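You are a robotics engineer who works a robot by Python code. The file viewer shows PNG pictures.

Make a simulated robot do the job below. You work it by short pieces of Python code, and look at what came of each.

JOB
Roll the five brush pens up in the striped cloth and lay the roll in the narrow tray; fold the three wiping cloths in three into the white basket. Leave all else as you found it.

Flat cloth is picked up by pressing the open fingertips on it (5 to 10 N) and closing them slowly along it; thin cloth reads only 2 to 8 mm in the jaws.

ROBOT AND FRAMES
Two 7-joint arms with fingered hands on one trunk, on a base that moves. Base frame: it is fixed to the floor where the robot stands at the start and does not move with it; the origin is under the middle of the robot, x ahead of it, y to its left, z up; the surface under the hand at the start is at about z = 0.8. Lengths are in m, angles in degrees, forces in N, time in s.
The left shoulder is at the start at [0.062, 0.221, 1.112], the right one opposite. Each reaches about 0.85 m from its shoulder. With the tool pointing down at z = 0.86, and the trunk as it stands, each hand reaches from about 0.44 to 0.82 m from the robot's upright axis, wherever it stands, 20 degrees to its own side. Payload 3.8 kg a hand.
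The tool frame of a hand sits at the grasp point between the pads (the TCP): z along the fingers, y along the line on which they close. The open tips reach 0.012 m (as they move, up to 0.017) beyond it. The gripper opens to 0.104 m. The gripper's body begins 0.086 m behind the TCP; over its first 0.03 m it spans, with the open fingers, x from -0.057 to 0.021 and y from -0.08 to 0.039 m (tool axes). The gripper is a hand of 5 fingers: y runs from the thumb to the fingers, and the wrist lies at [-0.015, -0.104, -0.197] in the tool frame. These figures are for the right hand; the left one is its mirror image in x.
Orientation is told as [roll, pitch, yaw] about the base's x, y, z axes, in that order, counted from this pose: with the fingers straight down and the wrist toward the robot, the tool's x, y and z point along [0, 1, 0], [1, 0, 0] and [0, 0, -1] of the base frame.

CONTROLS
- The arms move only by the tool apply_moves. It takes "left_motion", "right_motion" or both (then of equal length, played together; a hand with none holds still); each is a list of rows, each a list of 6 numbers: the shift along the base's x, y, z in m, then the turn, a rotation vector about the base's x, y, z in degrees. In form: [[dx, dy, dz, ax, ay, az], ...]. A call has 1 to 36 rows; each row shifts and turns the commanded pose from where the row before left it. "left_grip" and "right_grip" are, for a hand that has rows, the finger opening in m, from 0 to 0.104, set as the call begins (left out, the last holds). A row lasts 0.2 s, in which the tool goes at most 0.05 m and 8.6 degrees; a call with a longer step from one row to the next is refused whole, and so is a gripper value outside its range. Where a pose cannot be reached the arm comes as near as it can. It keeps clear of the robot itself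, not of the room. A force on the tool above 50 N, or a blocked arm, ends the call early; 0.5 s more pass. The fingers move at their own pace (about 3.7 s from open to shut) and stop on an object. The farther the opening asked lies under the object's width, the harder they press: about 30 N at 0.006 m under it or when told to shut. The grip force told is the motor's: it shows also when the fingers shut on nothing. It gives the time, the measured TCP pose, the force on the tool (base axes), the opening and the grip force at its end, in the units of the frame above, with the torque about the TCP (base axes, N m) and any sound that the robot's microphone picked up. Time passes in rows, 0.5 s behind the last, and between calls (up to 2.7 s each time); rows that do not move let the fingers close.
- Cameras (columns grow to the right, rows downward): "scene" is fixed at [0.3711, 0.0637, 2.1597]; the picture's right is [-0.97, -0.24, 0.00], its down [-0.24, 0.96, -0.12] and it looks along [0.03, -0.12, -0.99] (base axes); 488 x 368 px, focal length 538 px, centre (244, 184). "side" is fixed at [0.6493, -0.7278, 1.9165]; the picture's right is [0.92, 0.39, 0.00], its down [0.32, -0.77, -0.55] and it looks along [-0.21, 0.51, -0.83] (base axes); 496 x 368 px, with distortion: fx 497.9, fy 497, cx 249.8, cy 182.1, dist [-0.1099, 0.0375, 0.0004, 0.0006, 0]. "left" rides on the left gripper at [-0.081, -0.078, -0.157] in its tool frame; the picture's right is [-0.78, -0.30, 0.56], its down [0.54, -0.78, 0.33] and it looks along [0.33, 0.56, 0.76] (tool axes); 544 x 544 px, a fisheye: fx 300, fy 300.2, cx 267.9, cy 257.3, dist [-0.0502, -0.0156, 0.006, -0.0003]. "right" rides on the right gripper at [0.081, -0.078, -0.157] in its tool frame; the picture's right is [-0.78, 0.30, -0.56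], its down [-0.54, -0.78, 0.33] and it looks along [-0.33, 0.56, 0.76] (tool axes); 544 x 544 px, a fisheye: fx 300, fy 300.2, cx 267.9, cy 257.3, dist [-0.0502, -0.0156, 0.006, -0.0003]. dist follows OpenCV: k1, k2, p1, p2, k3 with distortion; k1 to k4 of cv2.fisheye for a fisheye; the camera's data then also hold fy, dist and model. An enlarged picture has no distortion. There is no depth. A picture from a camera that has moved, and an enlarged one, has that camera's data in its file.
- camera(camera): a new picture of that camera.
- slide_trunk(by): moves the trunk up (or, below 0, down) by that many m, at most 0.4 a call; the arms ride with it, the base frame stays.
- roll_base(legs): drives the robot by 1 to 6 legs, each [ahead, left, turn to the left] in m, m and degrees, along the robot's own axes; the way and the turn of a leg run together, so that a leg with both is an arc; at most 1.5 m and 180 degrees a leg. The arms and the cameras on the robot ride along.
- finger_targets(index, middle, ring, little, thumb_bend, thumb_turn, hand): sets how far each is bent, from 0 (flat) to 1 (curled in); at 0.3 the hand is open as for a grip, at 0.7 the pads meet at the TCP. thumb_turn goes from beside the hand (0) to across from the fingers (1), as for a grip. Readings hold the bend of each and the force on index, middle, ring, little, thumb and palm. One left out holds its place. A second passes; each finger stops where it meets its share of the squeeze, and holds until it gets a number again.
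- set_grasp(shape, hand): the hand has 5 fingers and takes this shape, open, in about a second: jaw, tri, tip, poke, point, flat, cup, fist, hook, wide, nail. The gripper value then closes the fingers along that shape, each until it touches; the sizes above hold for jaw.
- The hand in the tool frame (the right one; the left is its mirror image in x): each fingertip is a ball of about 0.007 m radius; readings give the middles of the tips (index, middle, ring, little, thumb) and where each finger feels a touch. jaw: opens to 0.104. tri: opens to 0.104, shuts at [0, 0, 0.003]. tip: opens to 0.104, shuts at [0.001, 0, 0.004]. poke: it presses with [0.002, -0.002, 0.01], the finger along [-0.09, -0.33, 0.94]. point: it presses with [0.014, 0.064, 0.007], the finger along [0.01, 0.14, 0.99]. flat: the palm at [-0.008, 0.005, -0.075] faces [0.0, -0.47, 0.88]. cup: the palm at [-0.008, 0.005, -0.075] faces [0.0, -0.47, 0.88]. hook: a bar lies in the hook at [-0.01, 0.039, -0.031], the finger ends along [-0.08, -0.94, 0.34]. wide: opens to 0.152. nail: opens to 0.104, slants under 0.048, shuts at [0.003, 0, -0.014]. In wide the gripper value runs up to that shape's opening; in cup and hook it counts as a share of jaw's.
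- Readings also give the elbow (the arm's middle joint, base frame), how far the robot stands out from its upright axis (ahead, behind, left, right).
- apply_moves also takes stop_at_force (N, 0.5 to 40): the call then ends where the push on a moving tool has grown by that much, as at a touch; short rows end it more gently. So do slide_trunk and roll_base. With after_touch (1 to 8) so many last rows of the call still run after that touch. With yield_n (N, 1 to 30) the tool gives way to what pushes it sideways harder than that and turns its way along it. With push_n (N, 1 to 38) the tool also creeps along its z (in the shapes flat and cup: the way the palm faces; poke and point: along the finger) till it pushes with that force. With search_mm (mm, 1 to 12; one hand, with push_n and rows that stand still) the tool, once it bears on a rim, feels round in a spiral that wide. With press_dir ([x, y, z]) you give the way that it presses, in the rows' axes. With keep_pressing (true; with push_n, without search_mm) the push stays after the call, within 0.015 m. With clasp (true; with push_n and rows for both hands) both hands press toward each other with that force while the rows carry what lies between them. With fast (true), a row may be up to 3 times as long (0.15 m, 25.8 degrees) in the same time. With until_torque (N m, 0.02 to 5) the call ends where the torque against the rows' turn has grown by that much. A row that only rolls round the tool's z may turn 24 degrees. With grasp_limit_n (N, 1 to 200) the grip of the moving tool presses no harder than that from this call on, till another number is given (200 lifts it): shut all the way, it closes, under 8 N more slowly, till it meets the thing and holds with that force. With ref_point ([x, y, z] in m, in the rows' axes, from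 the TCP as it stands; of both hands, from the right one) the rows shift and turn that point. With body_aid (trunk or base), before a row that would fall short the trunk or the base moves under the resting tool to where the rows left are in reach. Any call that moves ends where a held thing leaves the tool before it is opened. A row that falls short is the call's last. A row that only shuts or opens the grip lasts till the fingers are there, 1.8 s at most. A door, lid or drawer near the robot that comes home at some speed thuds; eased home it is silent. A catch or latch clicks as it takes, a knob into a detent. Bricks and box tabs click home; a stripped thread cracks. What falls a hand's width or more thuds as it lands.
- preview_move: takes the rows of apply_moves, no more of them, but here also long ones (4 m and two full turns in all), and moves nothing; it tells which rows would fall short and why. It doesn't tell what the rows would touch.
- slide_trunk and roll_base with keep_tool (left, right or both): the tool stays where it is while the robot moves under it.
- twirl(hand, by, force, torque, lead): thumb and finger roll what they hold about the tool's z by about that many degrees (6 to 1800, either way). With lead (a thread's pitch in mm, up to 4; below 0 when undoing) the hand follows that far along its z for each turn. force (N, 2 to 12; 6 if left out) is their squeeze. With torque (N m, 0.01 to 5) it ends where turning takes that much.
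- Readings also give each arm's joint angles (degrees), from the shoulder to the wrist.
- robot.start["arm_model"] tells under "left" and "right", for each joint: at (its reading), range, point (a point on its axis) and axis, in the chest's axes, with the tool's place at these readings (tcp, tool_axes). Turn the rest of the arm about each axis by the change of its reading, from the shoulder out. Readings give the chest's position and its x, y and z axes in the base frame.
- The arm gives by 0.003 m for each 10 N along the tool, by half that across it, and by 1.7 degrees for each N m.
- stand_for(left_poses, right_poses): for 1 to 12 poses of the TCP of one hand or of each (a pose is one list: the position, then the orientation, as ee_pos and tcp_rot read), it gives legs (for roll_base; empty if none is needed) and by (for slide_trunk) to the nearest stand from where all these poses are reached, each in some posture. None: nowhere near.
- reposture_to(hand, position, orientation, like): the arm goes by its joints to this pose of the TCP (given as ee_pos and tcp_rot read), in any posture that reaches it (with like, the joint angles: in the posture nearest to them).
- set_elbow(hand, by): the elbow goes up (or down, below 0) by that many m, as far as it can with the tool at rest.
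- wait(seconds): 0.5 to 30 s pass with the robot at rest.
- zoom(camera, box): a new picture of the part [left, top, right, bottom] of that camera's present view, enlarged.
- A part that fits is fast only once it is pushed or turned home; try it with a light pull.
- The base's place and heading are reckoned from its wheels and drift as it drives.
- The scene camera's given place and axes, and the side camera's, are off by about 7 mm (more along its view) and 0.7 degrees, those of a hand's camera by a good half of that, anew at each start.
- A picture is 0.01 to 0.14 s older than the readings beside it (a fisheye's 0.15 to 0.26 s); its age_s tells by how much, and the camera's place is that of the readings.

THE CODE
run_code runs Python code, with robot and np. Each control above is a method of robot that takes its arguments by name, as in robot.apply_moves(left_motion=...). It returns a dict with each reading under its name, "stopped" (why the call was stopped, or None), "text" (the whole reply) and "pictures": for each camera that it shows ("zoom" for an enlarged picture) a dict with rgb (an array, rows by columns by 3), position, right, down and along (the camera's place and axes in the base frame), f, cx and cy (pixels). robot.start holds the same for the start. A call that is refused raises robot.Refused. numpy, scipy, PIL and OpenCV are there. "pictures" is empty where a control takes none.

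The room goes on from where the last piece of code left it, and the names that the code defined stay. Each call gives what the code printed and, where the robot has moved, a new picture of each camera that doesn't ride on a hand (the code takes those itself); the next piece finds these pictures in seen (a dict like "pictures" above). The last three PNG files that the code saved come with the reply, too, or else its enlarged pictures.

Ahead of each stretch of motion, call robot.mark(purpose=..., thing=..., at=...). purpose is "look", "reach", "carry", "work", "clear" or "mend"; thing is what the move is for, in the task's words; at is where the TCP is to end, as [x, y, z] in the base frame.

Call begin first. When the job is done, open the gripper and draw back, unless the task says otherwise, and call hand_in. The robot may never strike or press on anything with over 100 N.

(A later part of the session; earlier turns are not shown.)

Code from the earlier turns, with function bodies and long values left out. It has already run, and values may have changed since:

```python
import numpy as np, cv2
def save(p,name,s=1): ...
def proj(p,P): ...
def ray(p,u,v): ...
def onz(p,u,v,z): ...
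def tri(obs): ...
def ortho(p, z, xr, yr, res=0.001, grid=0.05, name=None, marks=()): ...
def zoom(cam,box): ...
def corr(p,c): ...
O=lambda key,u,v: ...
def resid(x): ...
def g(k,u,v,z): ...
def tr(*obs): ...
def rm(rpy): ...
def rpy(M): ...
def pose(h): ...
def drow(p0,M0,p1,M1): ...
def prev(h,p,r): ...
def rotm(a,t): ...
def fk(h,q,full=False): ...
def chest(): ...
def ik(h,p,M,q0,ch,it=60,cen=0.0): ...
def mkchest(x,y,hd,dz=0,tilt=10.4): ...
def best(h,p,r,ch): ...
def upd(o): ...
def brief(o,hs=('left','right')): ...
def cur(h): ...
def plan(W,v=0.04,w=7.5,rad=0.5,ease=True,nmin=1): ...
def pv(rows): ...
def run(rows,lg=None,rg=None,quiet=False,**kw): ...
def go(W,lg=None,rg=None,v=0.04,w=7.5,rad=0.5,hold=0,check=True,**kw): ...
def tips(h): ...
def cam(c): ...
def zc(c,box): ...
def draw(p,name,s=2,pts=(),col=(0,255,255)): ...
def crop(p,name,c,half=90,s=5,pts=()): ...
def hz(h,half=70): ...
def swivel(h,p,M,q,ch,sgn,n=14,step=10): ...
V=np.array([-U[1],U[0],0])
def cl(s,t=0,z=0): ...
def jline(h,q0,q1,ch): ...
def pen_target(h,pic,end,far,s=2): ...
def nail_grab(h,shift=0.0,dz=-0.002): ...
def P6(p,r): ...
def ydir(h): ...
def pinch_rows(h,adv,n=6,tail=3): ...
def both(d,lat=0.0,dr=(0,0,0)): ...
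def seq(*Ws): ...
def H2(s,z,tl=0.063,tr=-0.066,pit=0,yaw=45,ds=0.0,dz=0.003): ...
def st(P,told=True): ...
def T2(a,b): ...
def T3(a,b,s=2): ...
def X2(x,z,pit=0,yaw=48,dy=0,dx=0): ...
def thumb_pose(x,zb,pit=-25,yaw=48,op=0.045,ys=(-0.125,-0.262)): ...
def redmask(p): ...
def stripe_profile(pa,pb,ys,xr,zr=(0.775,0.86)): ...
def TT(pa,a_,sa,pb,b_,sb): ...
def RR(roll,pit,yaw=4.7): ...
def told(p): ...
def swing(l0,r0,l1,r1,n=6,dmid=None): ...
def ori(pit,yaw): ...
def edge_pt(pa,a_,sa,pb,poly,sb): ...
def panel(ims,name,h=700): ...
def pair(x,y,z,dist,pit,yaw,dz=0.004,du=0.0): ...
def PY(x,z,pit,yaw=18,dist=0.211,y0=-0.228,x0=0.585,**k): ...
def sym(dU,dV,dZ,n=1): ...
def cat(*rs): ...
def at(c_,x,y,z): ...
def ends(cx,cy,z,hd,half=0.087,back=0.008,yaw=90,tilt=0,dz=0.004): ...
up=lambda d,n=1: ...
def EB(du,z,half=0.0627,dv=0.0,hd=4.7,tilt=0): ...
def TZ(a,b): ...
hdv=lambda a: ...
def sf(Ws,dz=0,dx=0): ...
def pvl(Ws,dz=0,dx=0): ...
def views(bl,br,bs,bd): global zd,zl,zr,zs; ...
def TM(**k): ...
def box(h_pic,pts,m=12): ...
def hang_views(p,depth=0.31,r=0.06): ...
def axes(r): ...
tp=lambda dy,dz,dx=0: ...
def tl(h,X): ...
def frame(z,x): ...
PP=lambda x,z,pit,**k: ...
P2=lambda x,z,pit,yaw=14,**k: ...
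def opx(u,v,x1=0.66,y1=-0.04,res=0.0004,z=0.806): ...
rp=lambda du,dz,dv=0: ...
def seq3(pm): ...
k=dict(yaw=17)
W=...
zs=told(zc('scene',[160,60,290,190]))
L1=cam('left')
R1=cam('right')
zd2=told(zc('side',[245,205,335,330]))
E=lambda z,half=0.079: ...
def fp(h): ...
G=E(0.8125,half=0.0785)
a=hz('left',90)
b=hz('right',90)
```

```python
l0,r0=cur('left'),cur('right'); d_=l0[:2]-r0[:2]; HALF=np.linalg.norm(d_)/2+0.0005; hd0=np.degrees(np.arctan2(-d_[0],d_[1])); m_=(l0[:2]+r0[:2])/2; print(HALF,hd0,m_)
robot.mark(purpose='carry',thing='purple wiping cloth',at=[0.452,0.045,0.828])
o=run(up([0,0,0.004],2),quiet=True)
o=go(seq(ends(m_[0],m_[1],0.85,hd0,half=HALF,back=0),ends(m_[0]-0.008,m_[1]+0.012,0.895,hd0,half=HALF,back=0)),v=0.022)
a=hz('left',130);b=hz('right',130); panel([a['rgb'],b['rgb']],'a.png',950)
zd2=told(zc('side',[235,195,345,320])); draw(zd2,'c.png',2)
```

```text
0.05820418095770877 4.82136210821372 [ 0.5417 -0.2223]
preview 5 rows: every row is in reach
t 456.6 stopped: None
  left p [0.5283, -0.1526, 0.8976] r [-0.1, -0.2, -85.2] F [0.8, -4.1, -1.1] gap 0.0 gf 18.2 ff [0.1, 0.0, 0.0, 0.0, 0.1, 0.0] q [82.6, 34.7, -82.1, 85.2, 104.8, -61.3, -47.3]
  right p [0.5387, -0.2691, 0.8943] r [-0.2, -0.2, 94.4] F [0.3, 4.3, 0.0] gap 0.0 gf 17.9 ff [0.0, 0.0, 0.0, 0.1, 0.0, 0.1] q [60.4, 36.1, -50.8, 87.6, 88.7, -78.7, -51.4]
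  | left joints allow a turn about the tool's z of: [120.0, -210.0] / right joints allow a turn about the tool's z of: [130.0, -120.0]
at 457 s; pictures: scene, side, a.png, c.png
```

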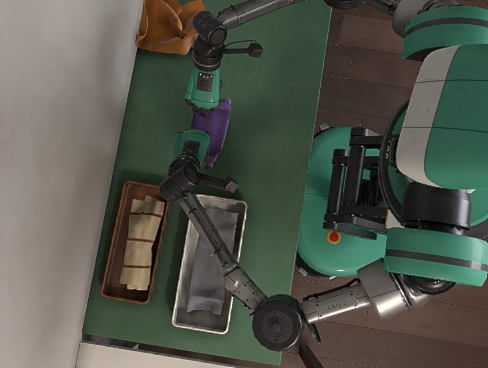

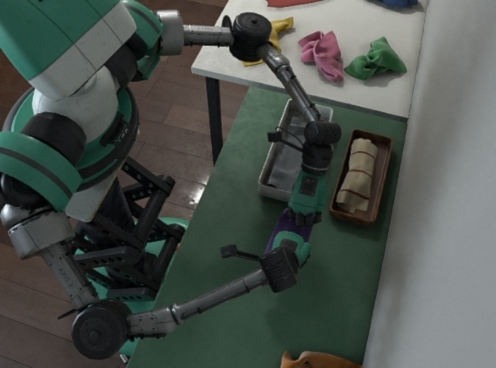

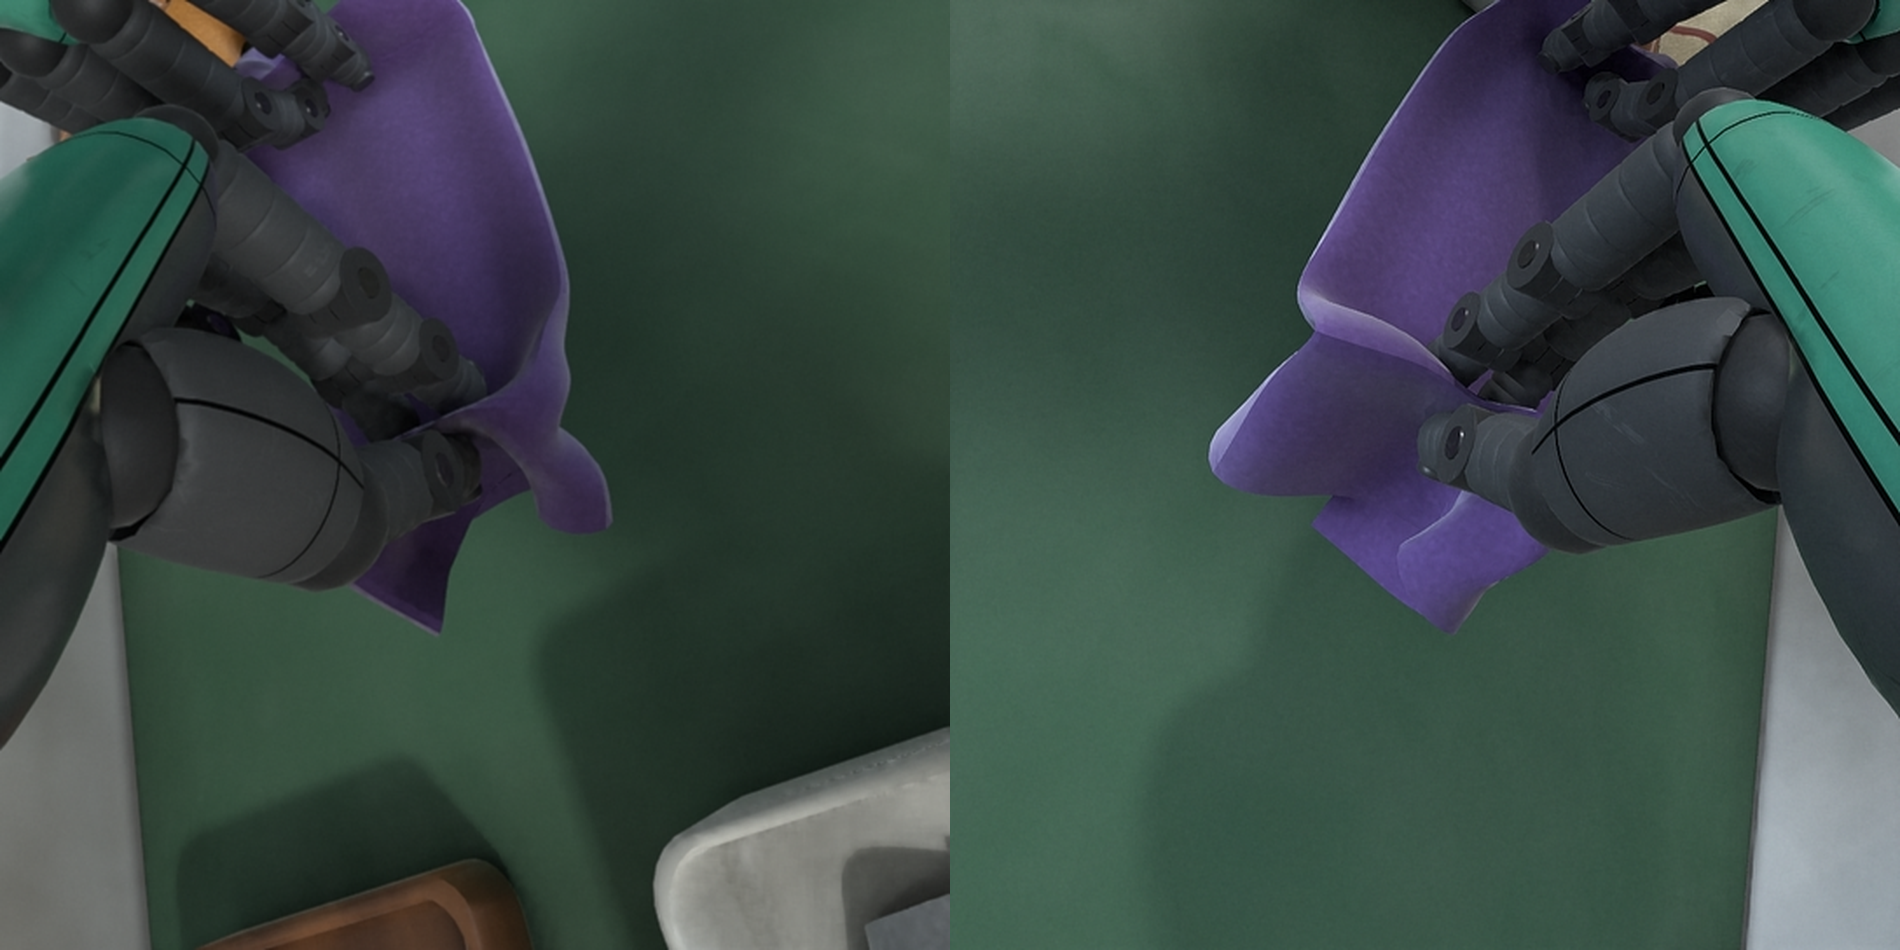

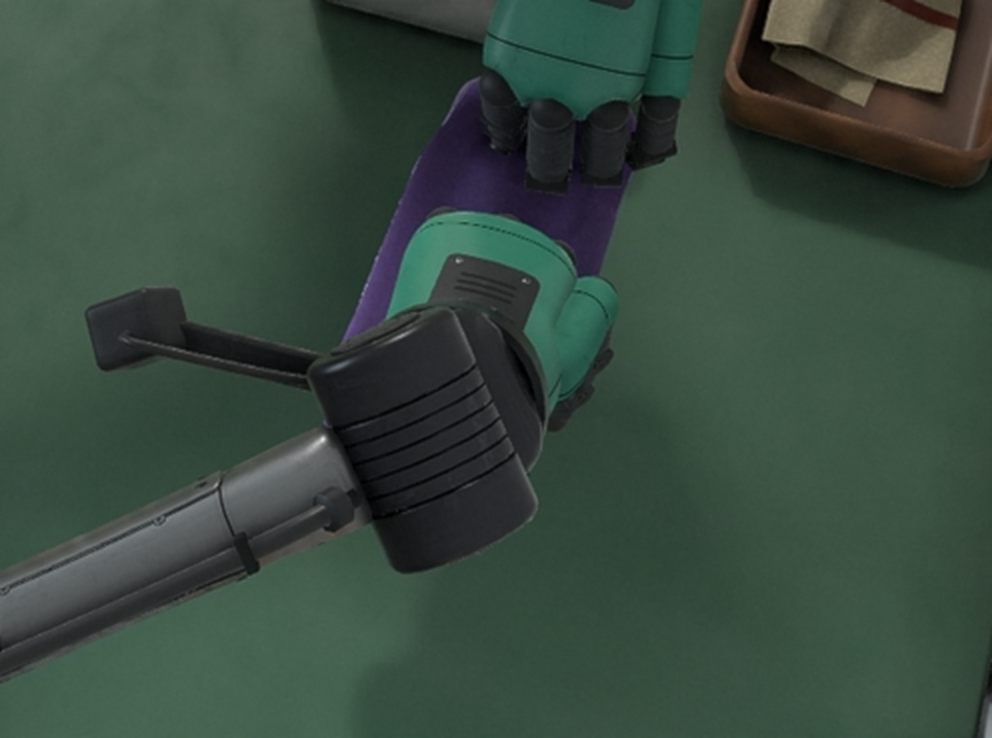

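```python
HALF=0.0572
W=seq(ends(0.515,-0.15,0.925,4.8,half=HALF,back=0),EB(0.004,0.925,half=HALF,dv=-0.02),EB(-0.002,0.89,half=HALF,dv=-0.003),EB(-0.002,0.838,half=HALF,dv=-0.003))
o=go(W,v=0.035,rad=0.45)
a=hz('left',130);b=hz('right',130); panel([a['rgb'],b['rgb']],'a.png',950)
a=zc('scene',[140,170,280,350]); b=zc('side',[245,85,355,215])
panel([a['rgb'],b['rgb']],'b.png',700)
```

```text
preview 13 rows: every row is in reach
t 460.5 stopped: None
  left p [0.4449, 0.1582, 0.8428] r [-0.1, -0.3, -85.2] F [0.6, -4.5, -1.0] gap 0.0 gf 18.4 ff [0.0, 0.1, 0.0, 0.0, 0.0, 0.0] q [71.3, 71.6, -79.1, 84.1, 122.0, -71.4, -88.6]
  right p [0.4537, 0.043, 0.8389] r [0.1, -0.1, 95.0] F [0.0, 4.0, 0.2] gap 0.0 gf 18.4 ff [0.0, 0.0, 0.1, 0.1, 0.0, 0.1] q [75.3, -5.4, -83.8, 61.2, 85.4, -53.5, -30.5]
  | left joints allow a turn about the tool's z of: [110.0, -220.0] / right joints allow a turn about the tool's z of: [100.0, -30.0]
at 460 s; pictures: scene, side, a.png, b.png
```

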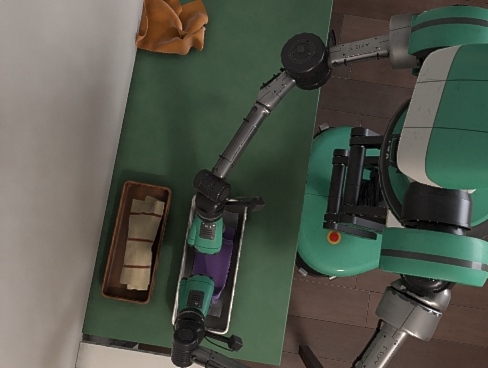

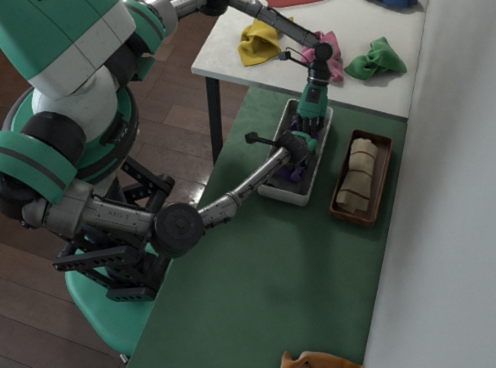

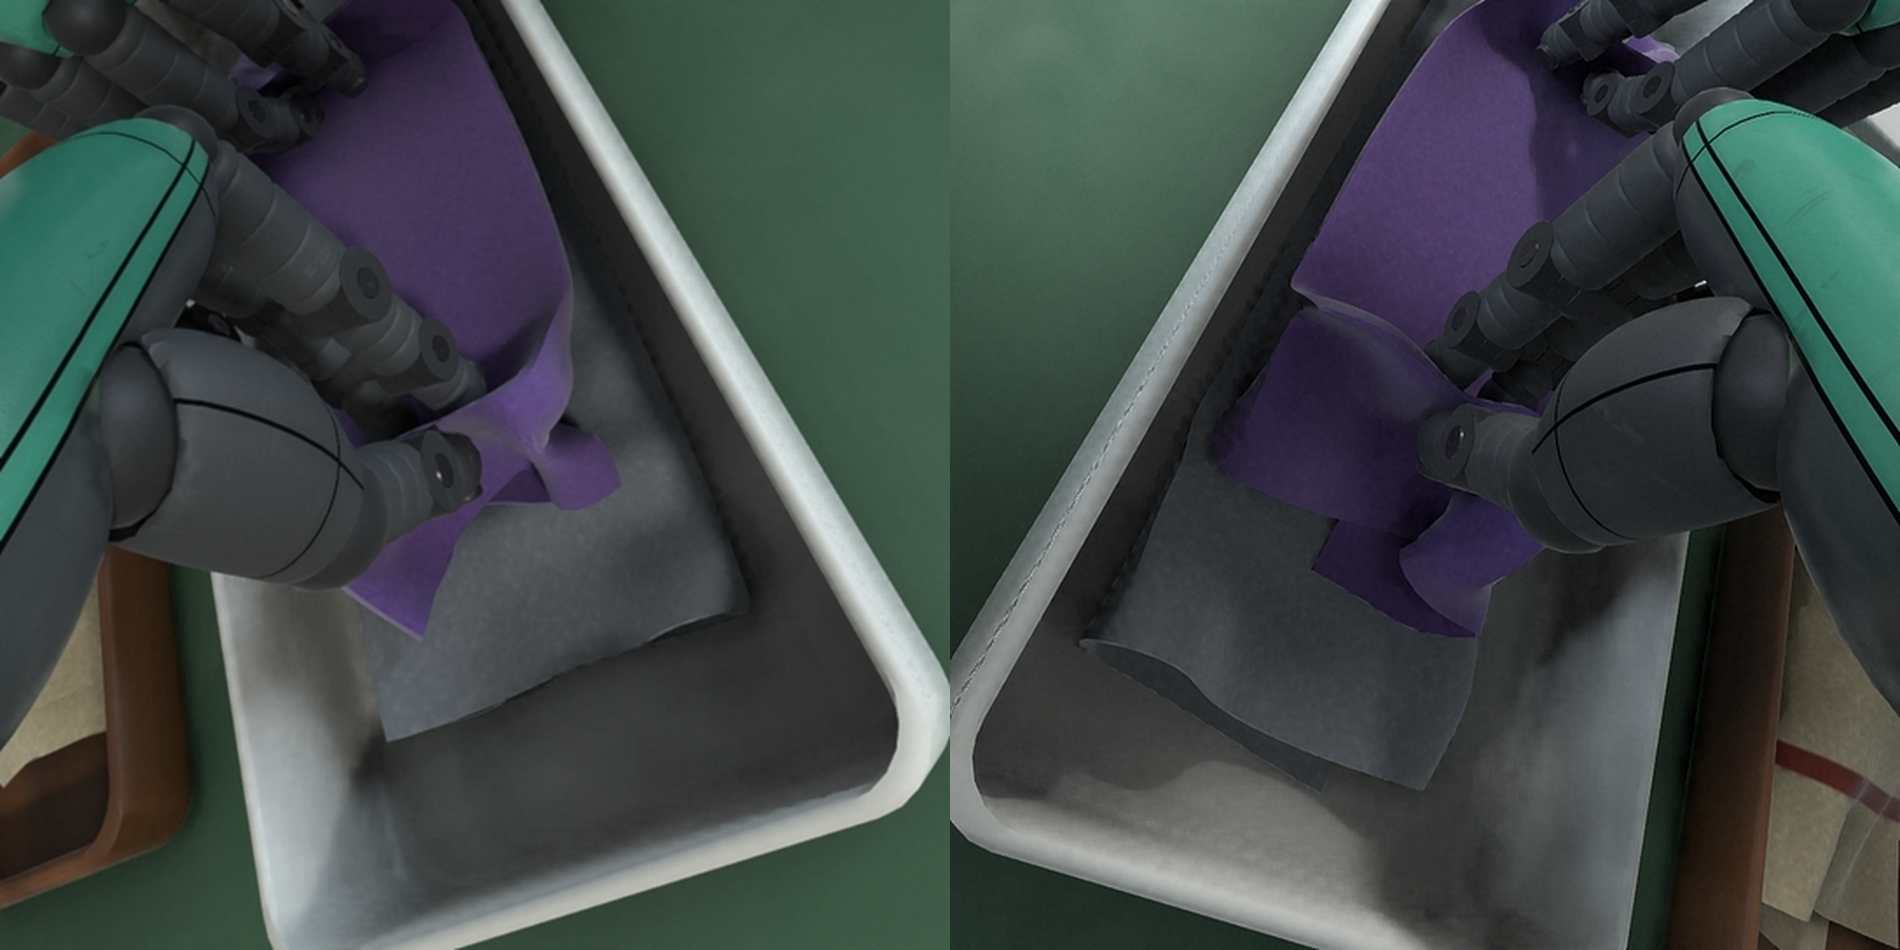

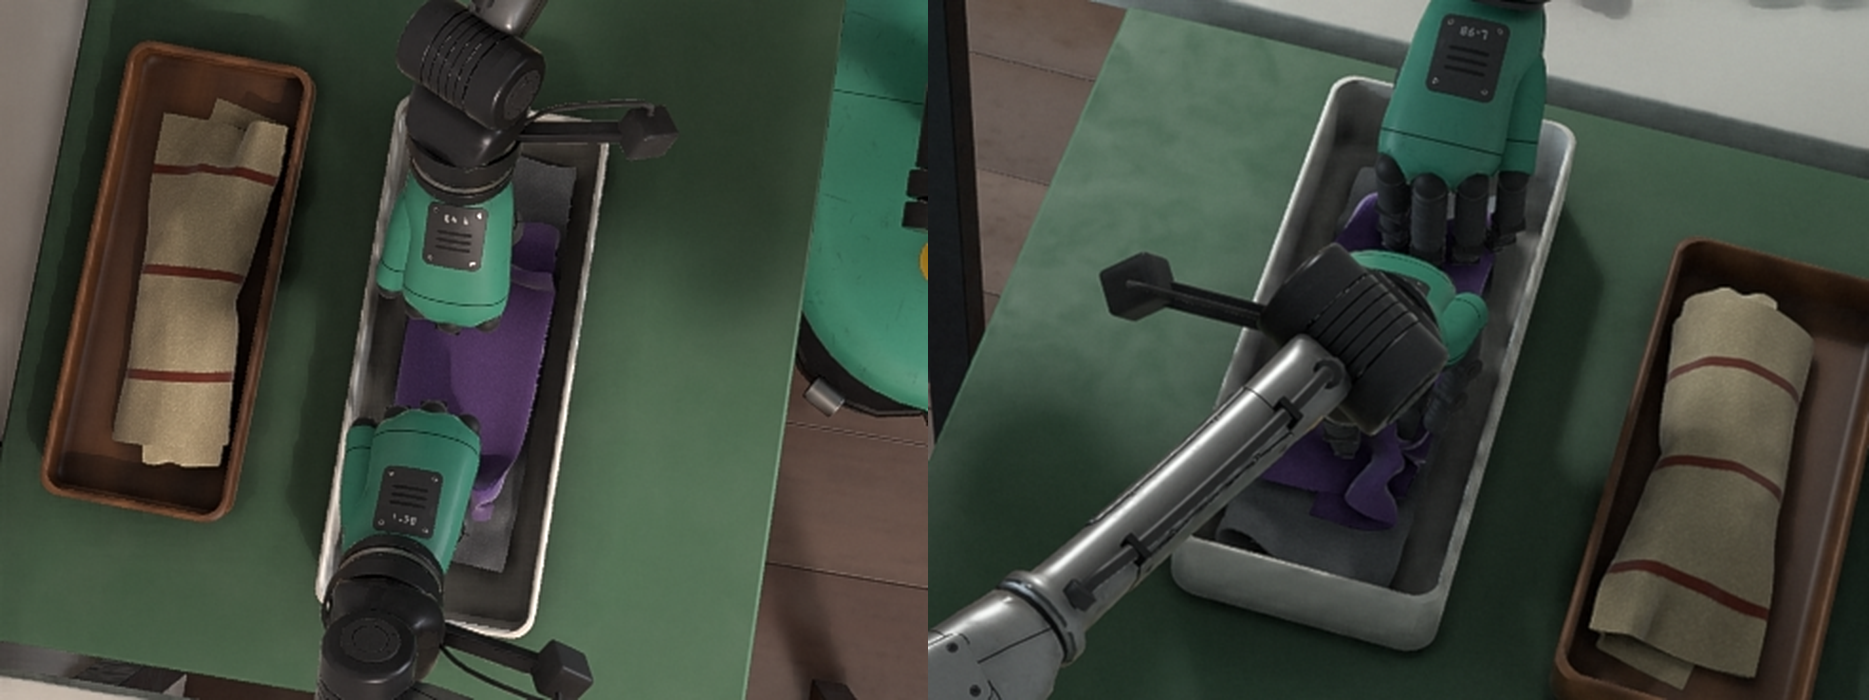

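```python
print(cur('left'), cur('right'))
a=zc('scene',[160,180,260,340]); b=zc('side',[245,85,355,215])
```

```text
[  0.4449   0.1582   0.8428  -0.1     -0.3    -85.2   ] [ 0.4537  0.043   0.8389  0.1    -0.1    95.    ]
at 460 s; pictures: 1051_zoom.png, 1052_zoom.png
```

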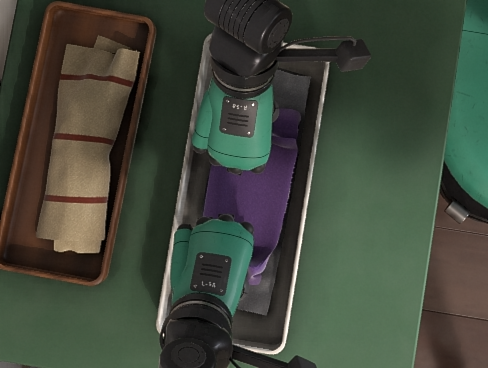

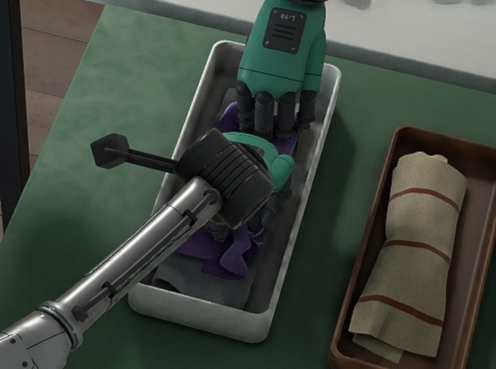

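```python
W=EB(-0.002,0.826,half=HALF,dv=-0.003); W['left'][2]-=0.001
robot.mark(purpose='carry',thing='purple wiping cloth',at=[float(v) for v in W['right'][:3]])
o=go(seq(W),v=0.014)
a=zc('scene',[160,180,260,340]); b=zc('side',[245,85,355,215])
```

```text
preview 1 rows: every row is in reach
t 461.1 stopped: None
  left p [0.4457, 0.157, 0.8293] r [0.0, 0.2, -85.2] F [0.6, -3.0, -0.2] gap 0.0 gf 18.3 ff [0.0, 0.0, 0.1, 0.1, 0.0, 0.0] q [70.1, 70.6, -79.3, 83.3, 121.3, -70.1, -89.3]
  right p [0.4559, 0.0431, 0.8267] r [0.1, 0.2, 94.5] F [-0.2, 3.1, 1.4] gap 0.0 gf 17.8 ff [0.1, 0.0, 0.0, 0.0, 0.0, 0.0] q [74.2, -6.0, -84.1, 59.5, 84.7, -52.7, -31.2]
  | left joints allow a turn about the tool's z of: [110.0, -60.0] / right joints allow a turn about the tool's z of: [100.0, -30.0]
at 461 s; pictures: scene, side, 1055_zoom.png, 1056_zoom.png
```

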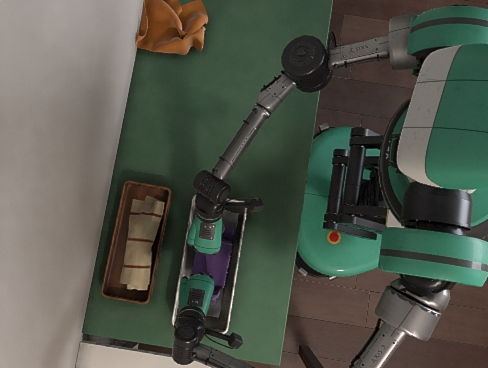

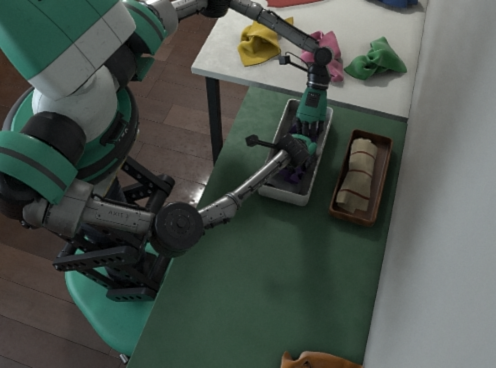

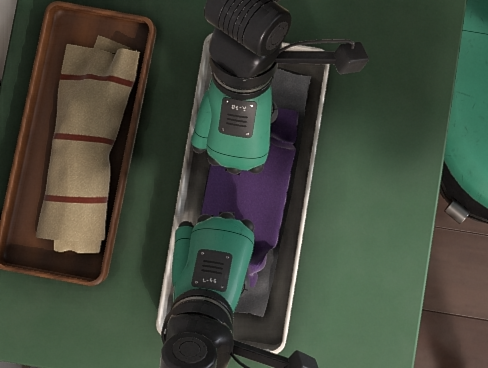

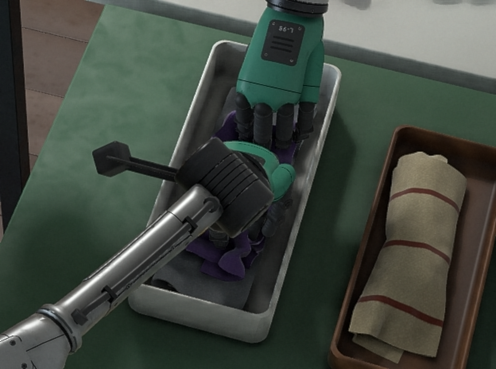

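```python
robot.mark(purpose='clear',thing='purple wiping cloth',at=[0.458,0.018,0.826])
o=run(cat(sym(0,0.0042,0,6),sym(0,0,0,1)),lg=0.052,rg=0.052,push_n=3)
a=zc('scene',[160,180,260,340]); b=zc('side',[245,85,355,215])
l=hz('left',110); r=hz('right',110)
panel([a['rgb'],b['rgb']],'b.png',736); panel([l['rgb'],r['rgb']],'a.png',736)
```

```text
t 462.9 stopped: None
  left p [0.4447, 0.1827, 0.8254] r [0.0, 0.3, -85.2] F [0.5, -0.2, -1.1] gap 0.0523 gf 0.1 ff [0.1, 0.0, 0.0, 0.1, 0.0, 0.0] q [69.3, 70.7, -78.5, 79.0, 122.3, -72.4, -93.2]
  right p [0.4582, 0.0168, 0.8233] r [0.0, 0.4, 94.5] F [0.1, 0.2, 0.0] gap 0.0515 gf 0.1 ff [0.1, 0.0, 0.0, 0.1, 0.0, 0.1] q [73.6, -0.5, -84.1, 65.8, 83.9, -53.0, -30.2]
  | left joints allow a turn about the tool's z of: [100.0, -60.0] / right joints allow a turn about the tool's z of: [110.0, -40.0]
at 463 s; pictures: scene, side, b.png, a.png
```

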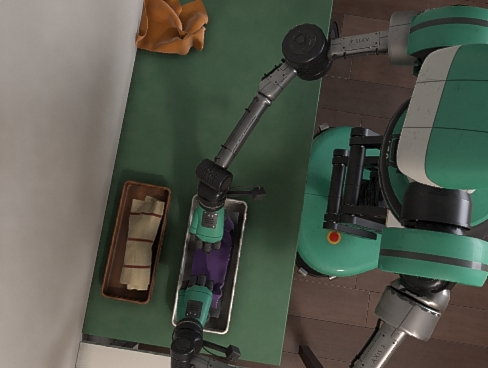

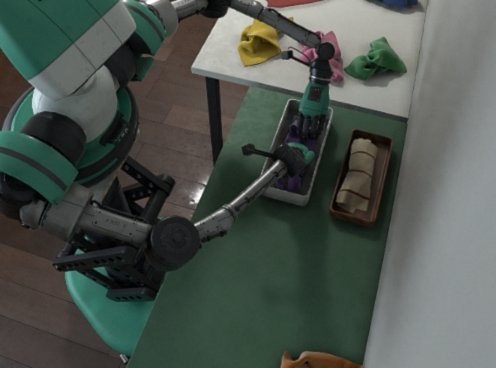

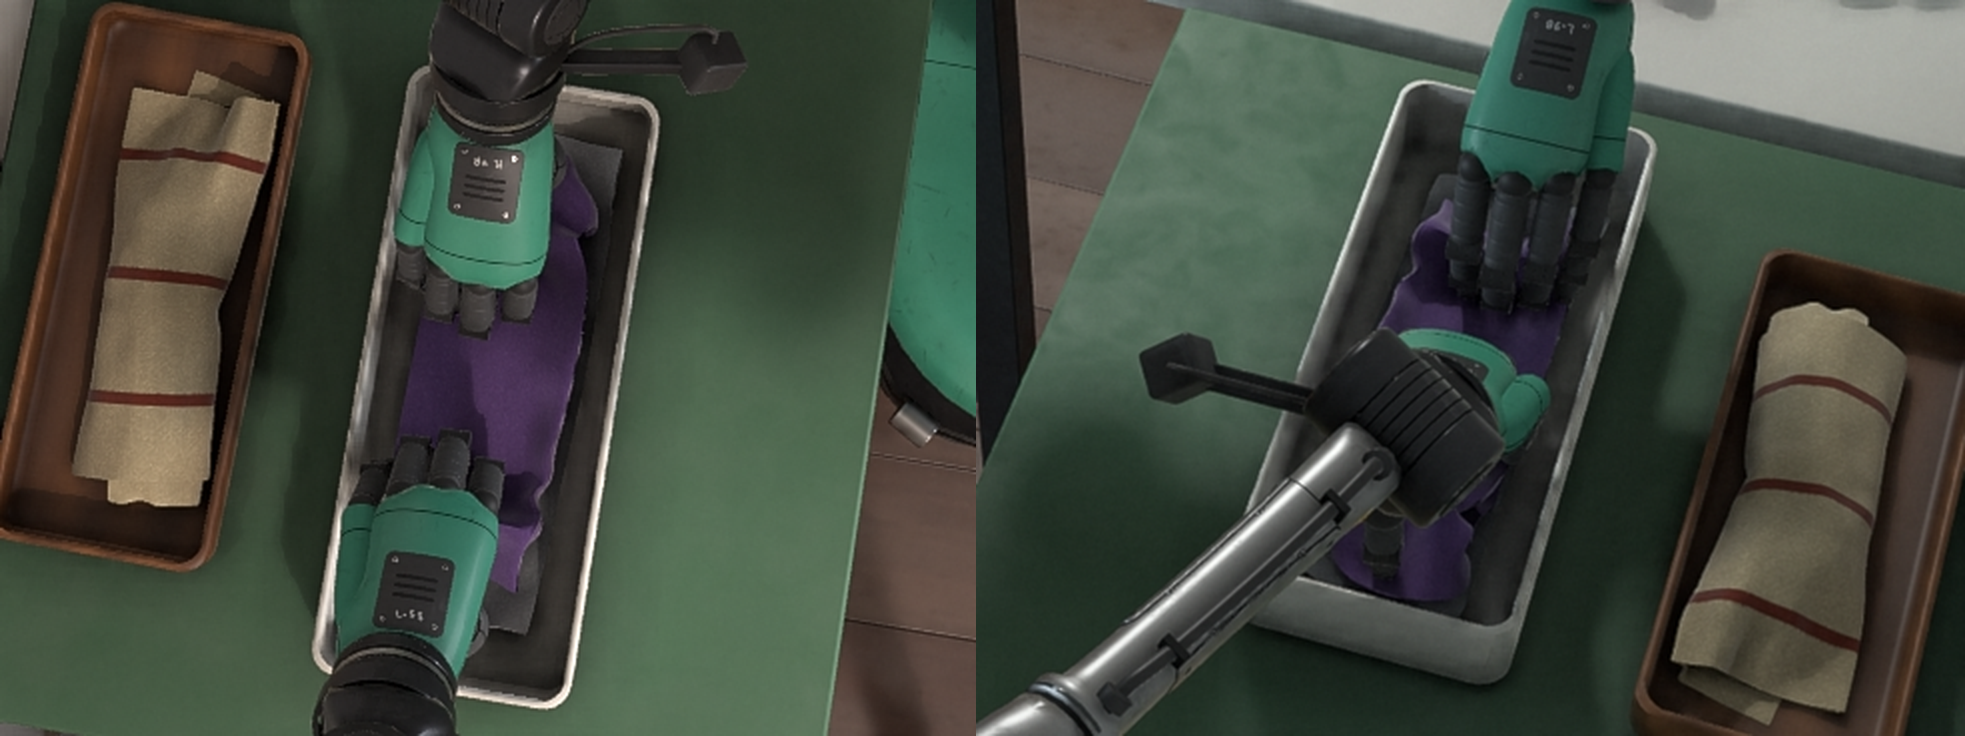

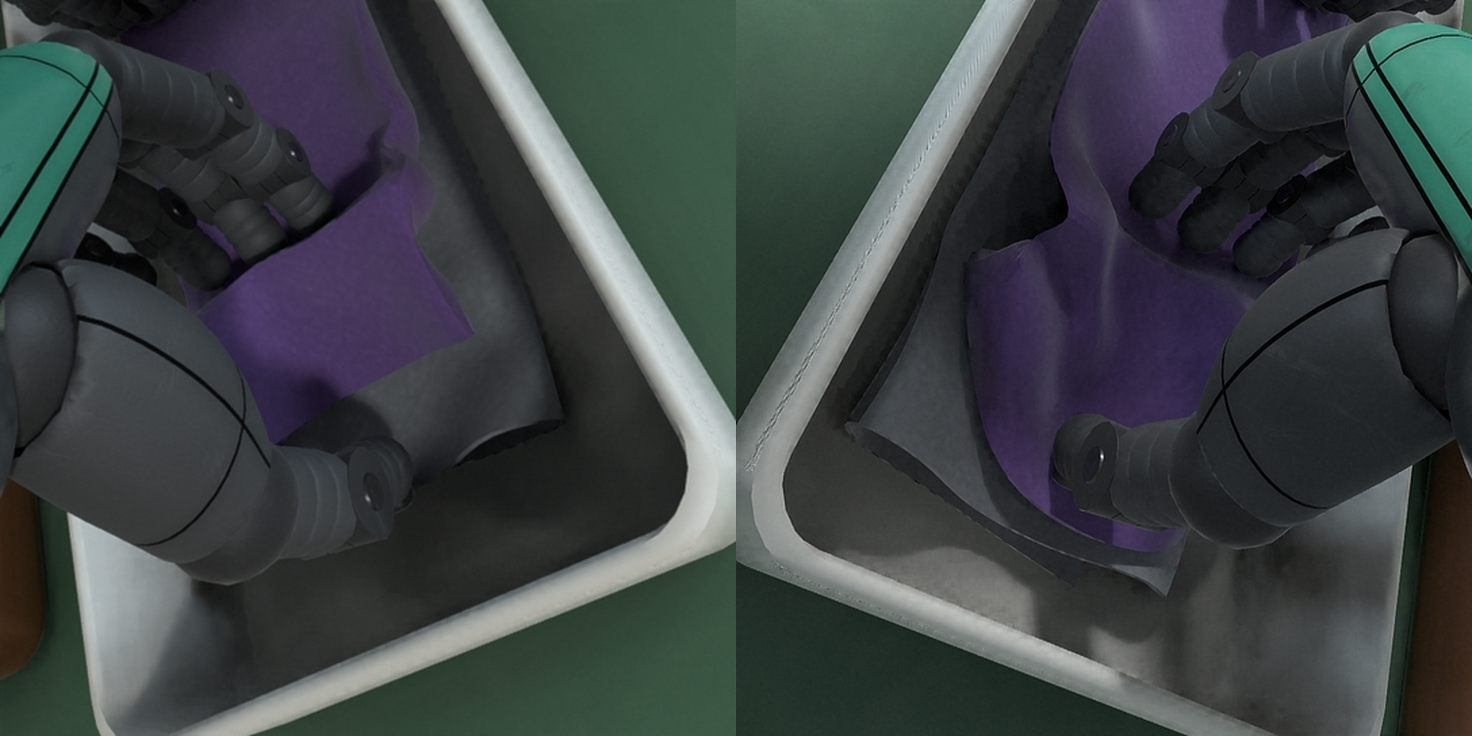

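```python
l=hz('left',60); 
r=zoom('right',[230,170,350,290])
panel([l['rgb'],r['rgb']],'a.png',952)
a=zc('scene',[180,250,250,320]); b=zc('side',[280,110,340,160])
panel([a['rgb'],b['rgb']],'b.png',736)
print(tips('left').round(4), tips('right').round(4))
```

```text
[[0.4414 0.1488 0.8212]
 [0.4585 0.1498 0.8214]
 [0.476  0.1508 0.8254]
 [0.4898 0.152  0.8368]
 [0.4419 0.2163 0.8225]] [[ 0.4503  0.0486  0.8193]
 [ 0.4669  0.0507  0.8196]
 [ 0.4834  0.0526  0.8229]
 [ 0.4979  0.0561  0.8354]
 [ 0.461  -0.0177  0.8205]]
at 463 s; pictures: a.png, b.png
```

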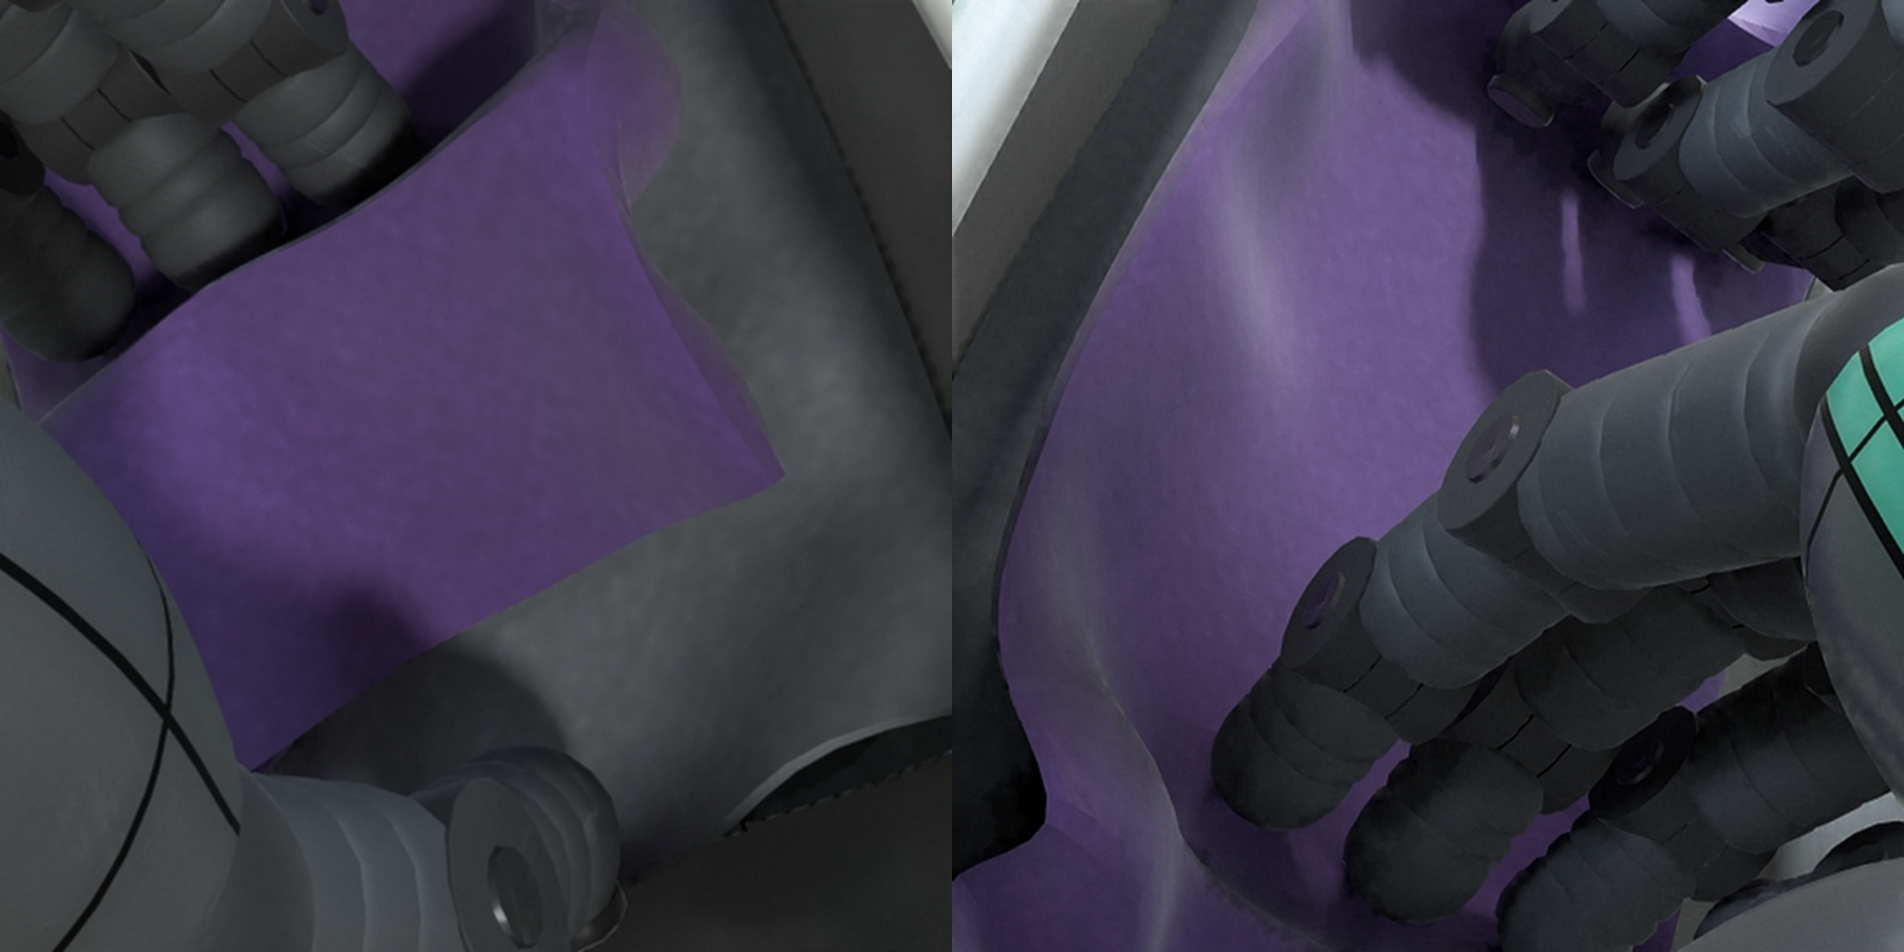

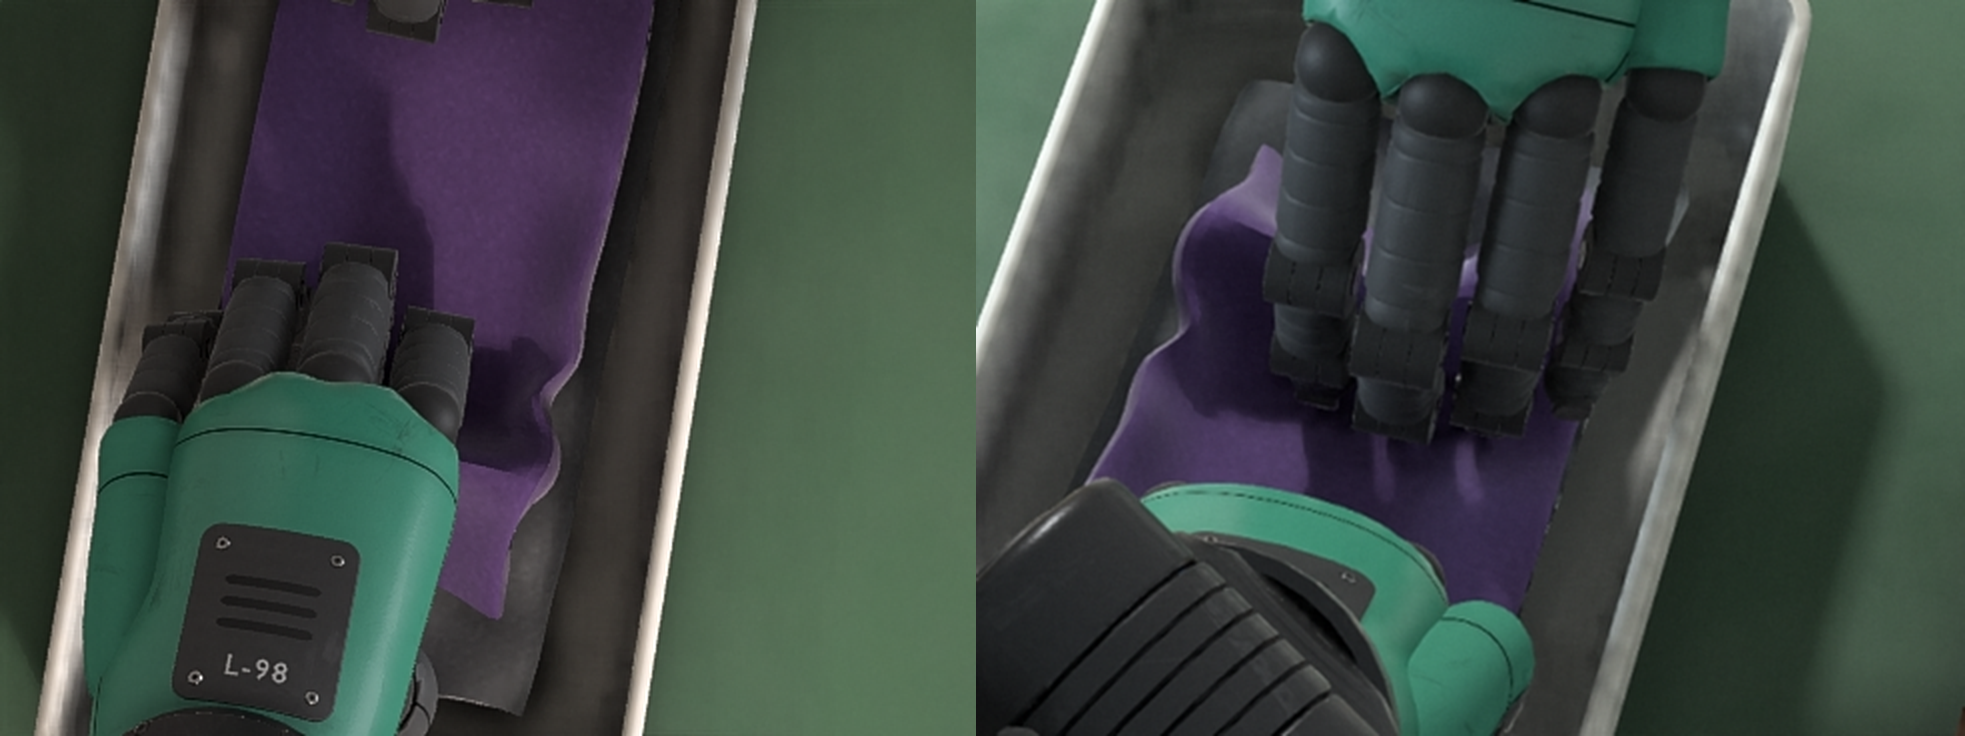

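```python
sl_=952/l['rgb'].shape[0]; s_=736/a['rgb'].shape[0]
A=told(a); B=told(b)
print('corner',tri([(l,783/sl_,476/sl_),(A,498/s_,618/s_),(B,(1268-976)/s_,146/s_)]))
for z in (0.815,0.82,0.825):
    print(z,[onz(l,u/sl_,v/sl_,z).round(4) for u,v in [(783,476),(450,640),(270,765)]])
print('pleat',tri([(l,570/sl_,40/sl_),(A,540/s_,475/s_),(B,(1200-976)/s_,212/s_)]))
print('thumb seen', onz(l,560/sl_,810/sl_,0.8225))
```

```text
corner (array([0.4108, 0.2026, 0.8266]), array([0.0023, 0.0035, 0.002 ]))
0.815 [array([0.4164, 0.1965, 0.815 ]), array([0.4504, 0.1977, 0.815 ]), array([0.4716, 0.2014, 0.815 ])]
0.82 [array([0.4146, 0.1982, 0.82  ]), array([0.4476, 0.1993, 0.82  ]), array([0.4682, 0.2029, 0.82  ])]
0.825 [array([0.4129, 0.1999, 0.825 ]), array([0.4448, 0.201 , 0.825 ]), array([0.4648, 0.2045, 0.825 ])]
pleat (array([0.4087, 0.1684, 0.8427]), array([0.0024, 0.0028, 0.0024]))
thumb seen [0.4405 0.2162 0.8225]
at 463 s; pictures: none, as the robot has not moved
```

```python
c=cur('left')
robot.mark(purpose='mend',thing='purple wiping cloth',at=[0.445,0.183,0.824])
rows=[[0,0,0.012,0,0,0],list(-V*0.003+[0,0,0.007])+[0,0,0],list(-V*0.004)+[0,0,0],list(-V*0.004)+[0,0,0],list(-V*0.003)+[0,0,0],[0,0,-0.010,0,0,0],[0,0,-0.009,0,0,0]]
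o=run({'left':rows},lg=0.024)
print(tips('left').round(4))
l=hz('left',70); b=zc('side',[280,110,340,160])
panel([l['rgb'],b['rgb']],'a.png',736)
```

```text
t 464.7 stopped: None
  left p [0.4458, 0.1682, 0.8249] r [-0.1, 0.3, -85.2] F [0.4, 0.2, -0.8] gap 0.0234 gf 0.1 ff [0.0, 0.0, 0.0, 0.1, 0.0, 0.0] q [68.5, 70.4, -77.6, 81.1, 121.2, -71.2, -91.0]
  | left joints allow a turn about the tool's z of: [100.0, -60.0]
[[0.4407 0.1485 0.8204]
 [0.458  0.1501 0.822 ]
 [0.4758 0.1504 0.8243]
 [0.4908 0.1504 0.8365]
 [0.4444 0.188  0.8215]]
at 465 s; pictures: scene, side, a.png
```

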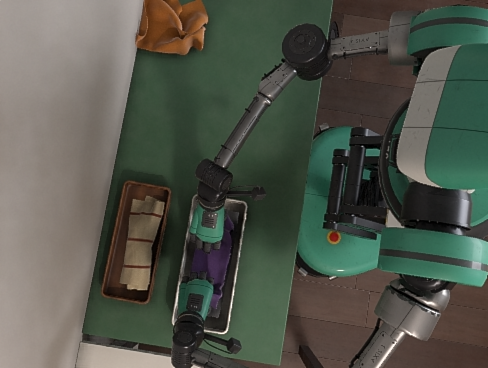

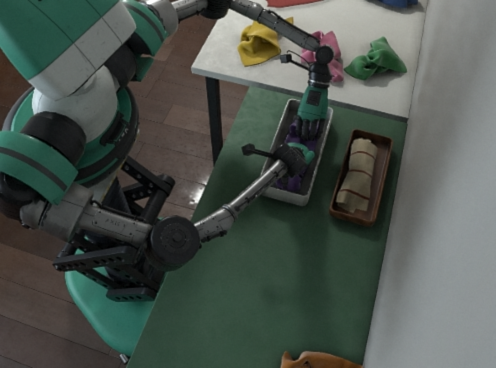

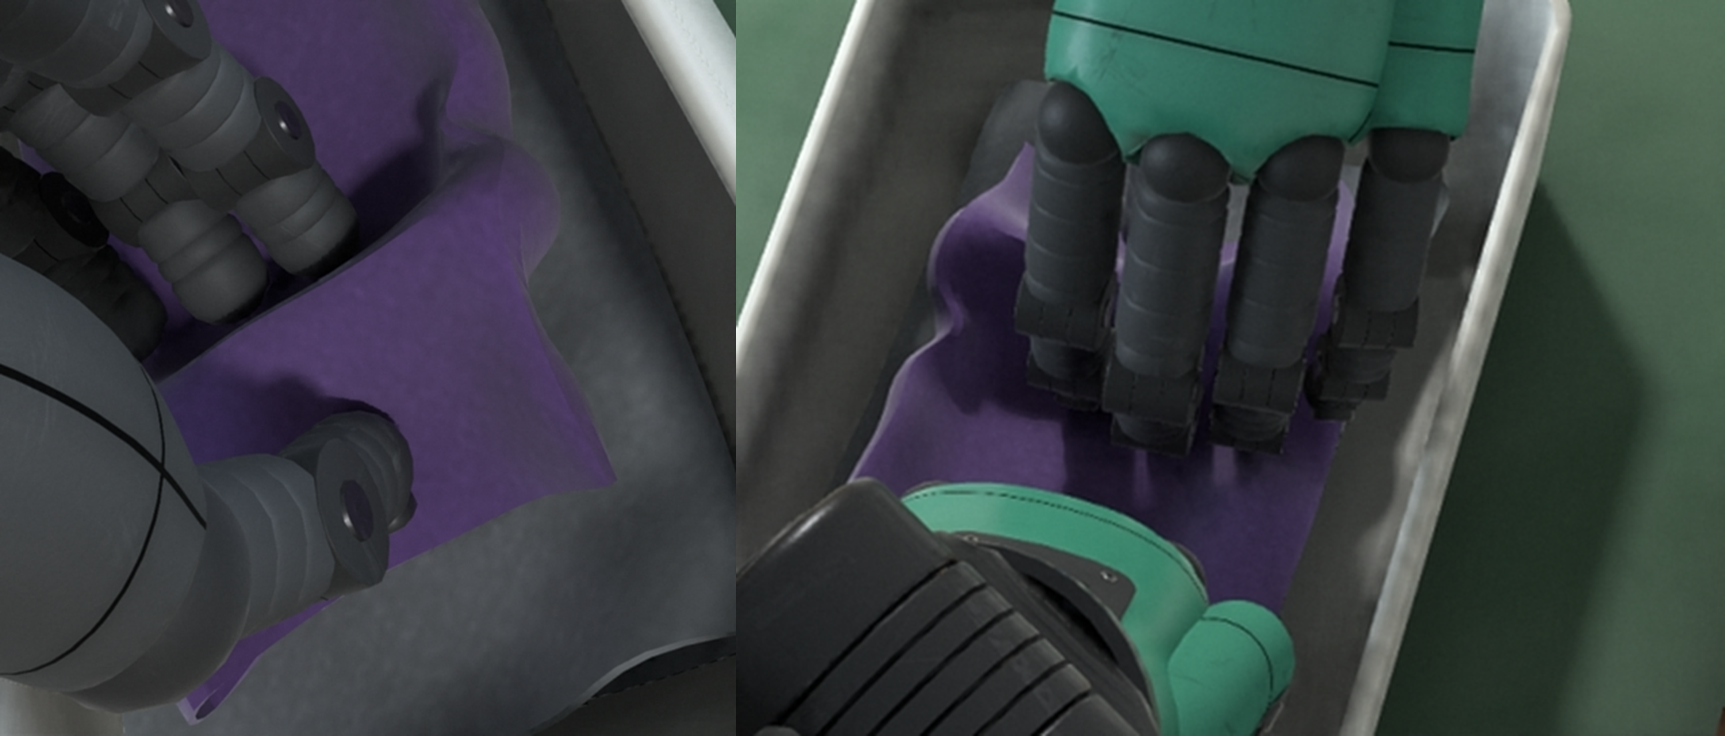

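```python
o=run({'left':[[0,0,-0.002,0,0,0],[0]*6,[0]*6]},push_n=4)
o=run({'left':[list(V*0.0028)+[0,0,0]]*5+[[0]*6]},lg=0.052,push_n=4)
print(tips('left').round(4))
l=hz('left',90); b=zc('side',[280,110,340,160])
panel([l['rgb'],b['rgb']],'a.png',736)
```

```text
t 465.5 stopped: None
  left p [0.4461, 0.1681, 0.8216] r [0.1, 0.2, -85.2] F [0.1, 0.2, 4.4] gap 0.0238 gf 0.1 ff [0.1, 0.1, 0.0, 0.1, 0.1, 0.1] q [68.0, 70.0, -77.6, 80.6, 121.4, -70.9, -91.6]
  | left joints allow a turn about the tool's z of: [100.0, -60.0]
t 467.3 stopped: None
  left p [0.445, 0.1806, 0.8218] r [0.2, -0.2, -85.3] F [0.6, -2.1, 5.7] gap 0.0526 gf 0.0 ff [0.0, 0.0, 0.1, 0.0, 0.0, 0.0] q [67.5, 70.2, -77.0, 78.4, 122.4, -72.2, -94.0]
  | left joints allow a turn about the tool's z of: [100.0, -60.0]
[[0.4414 0.1475 0.8163]
 [0.4591 0.1475 0.8179]
 [0.4755 0.1491 0.822 ]
 [0.4901 0.1485 0.8356]
 [0.442  0.2147 0.8186]]
at 468 s; pictures: scene, side, a.png
```

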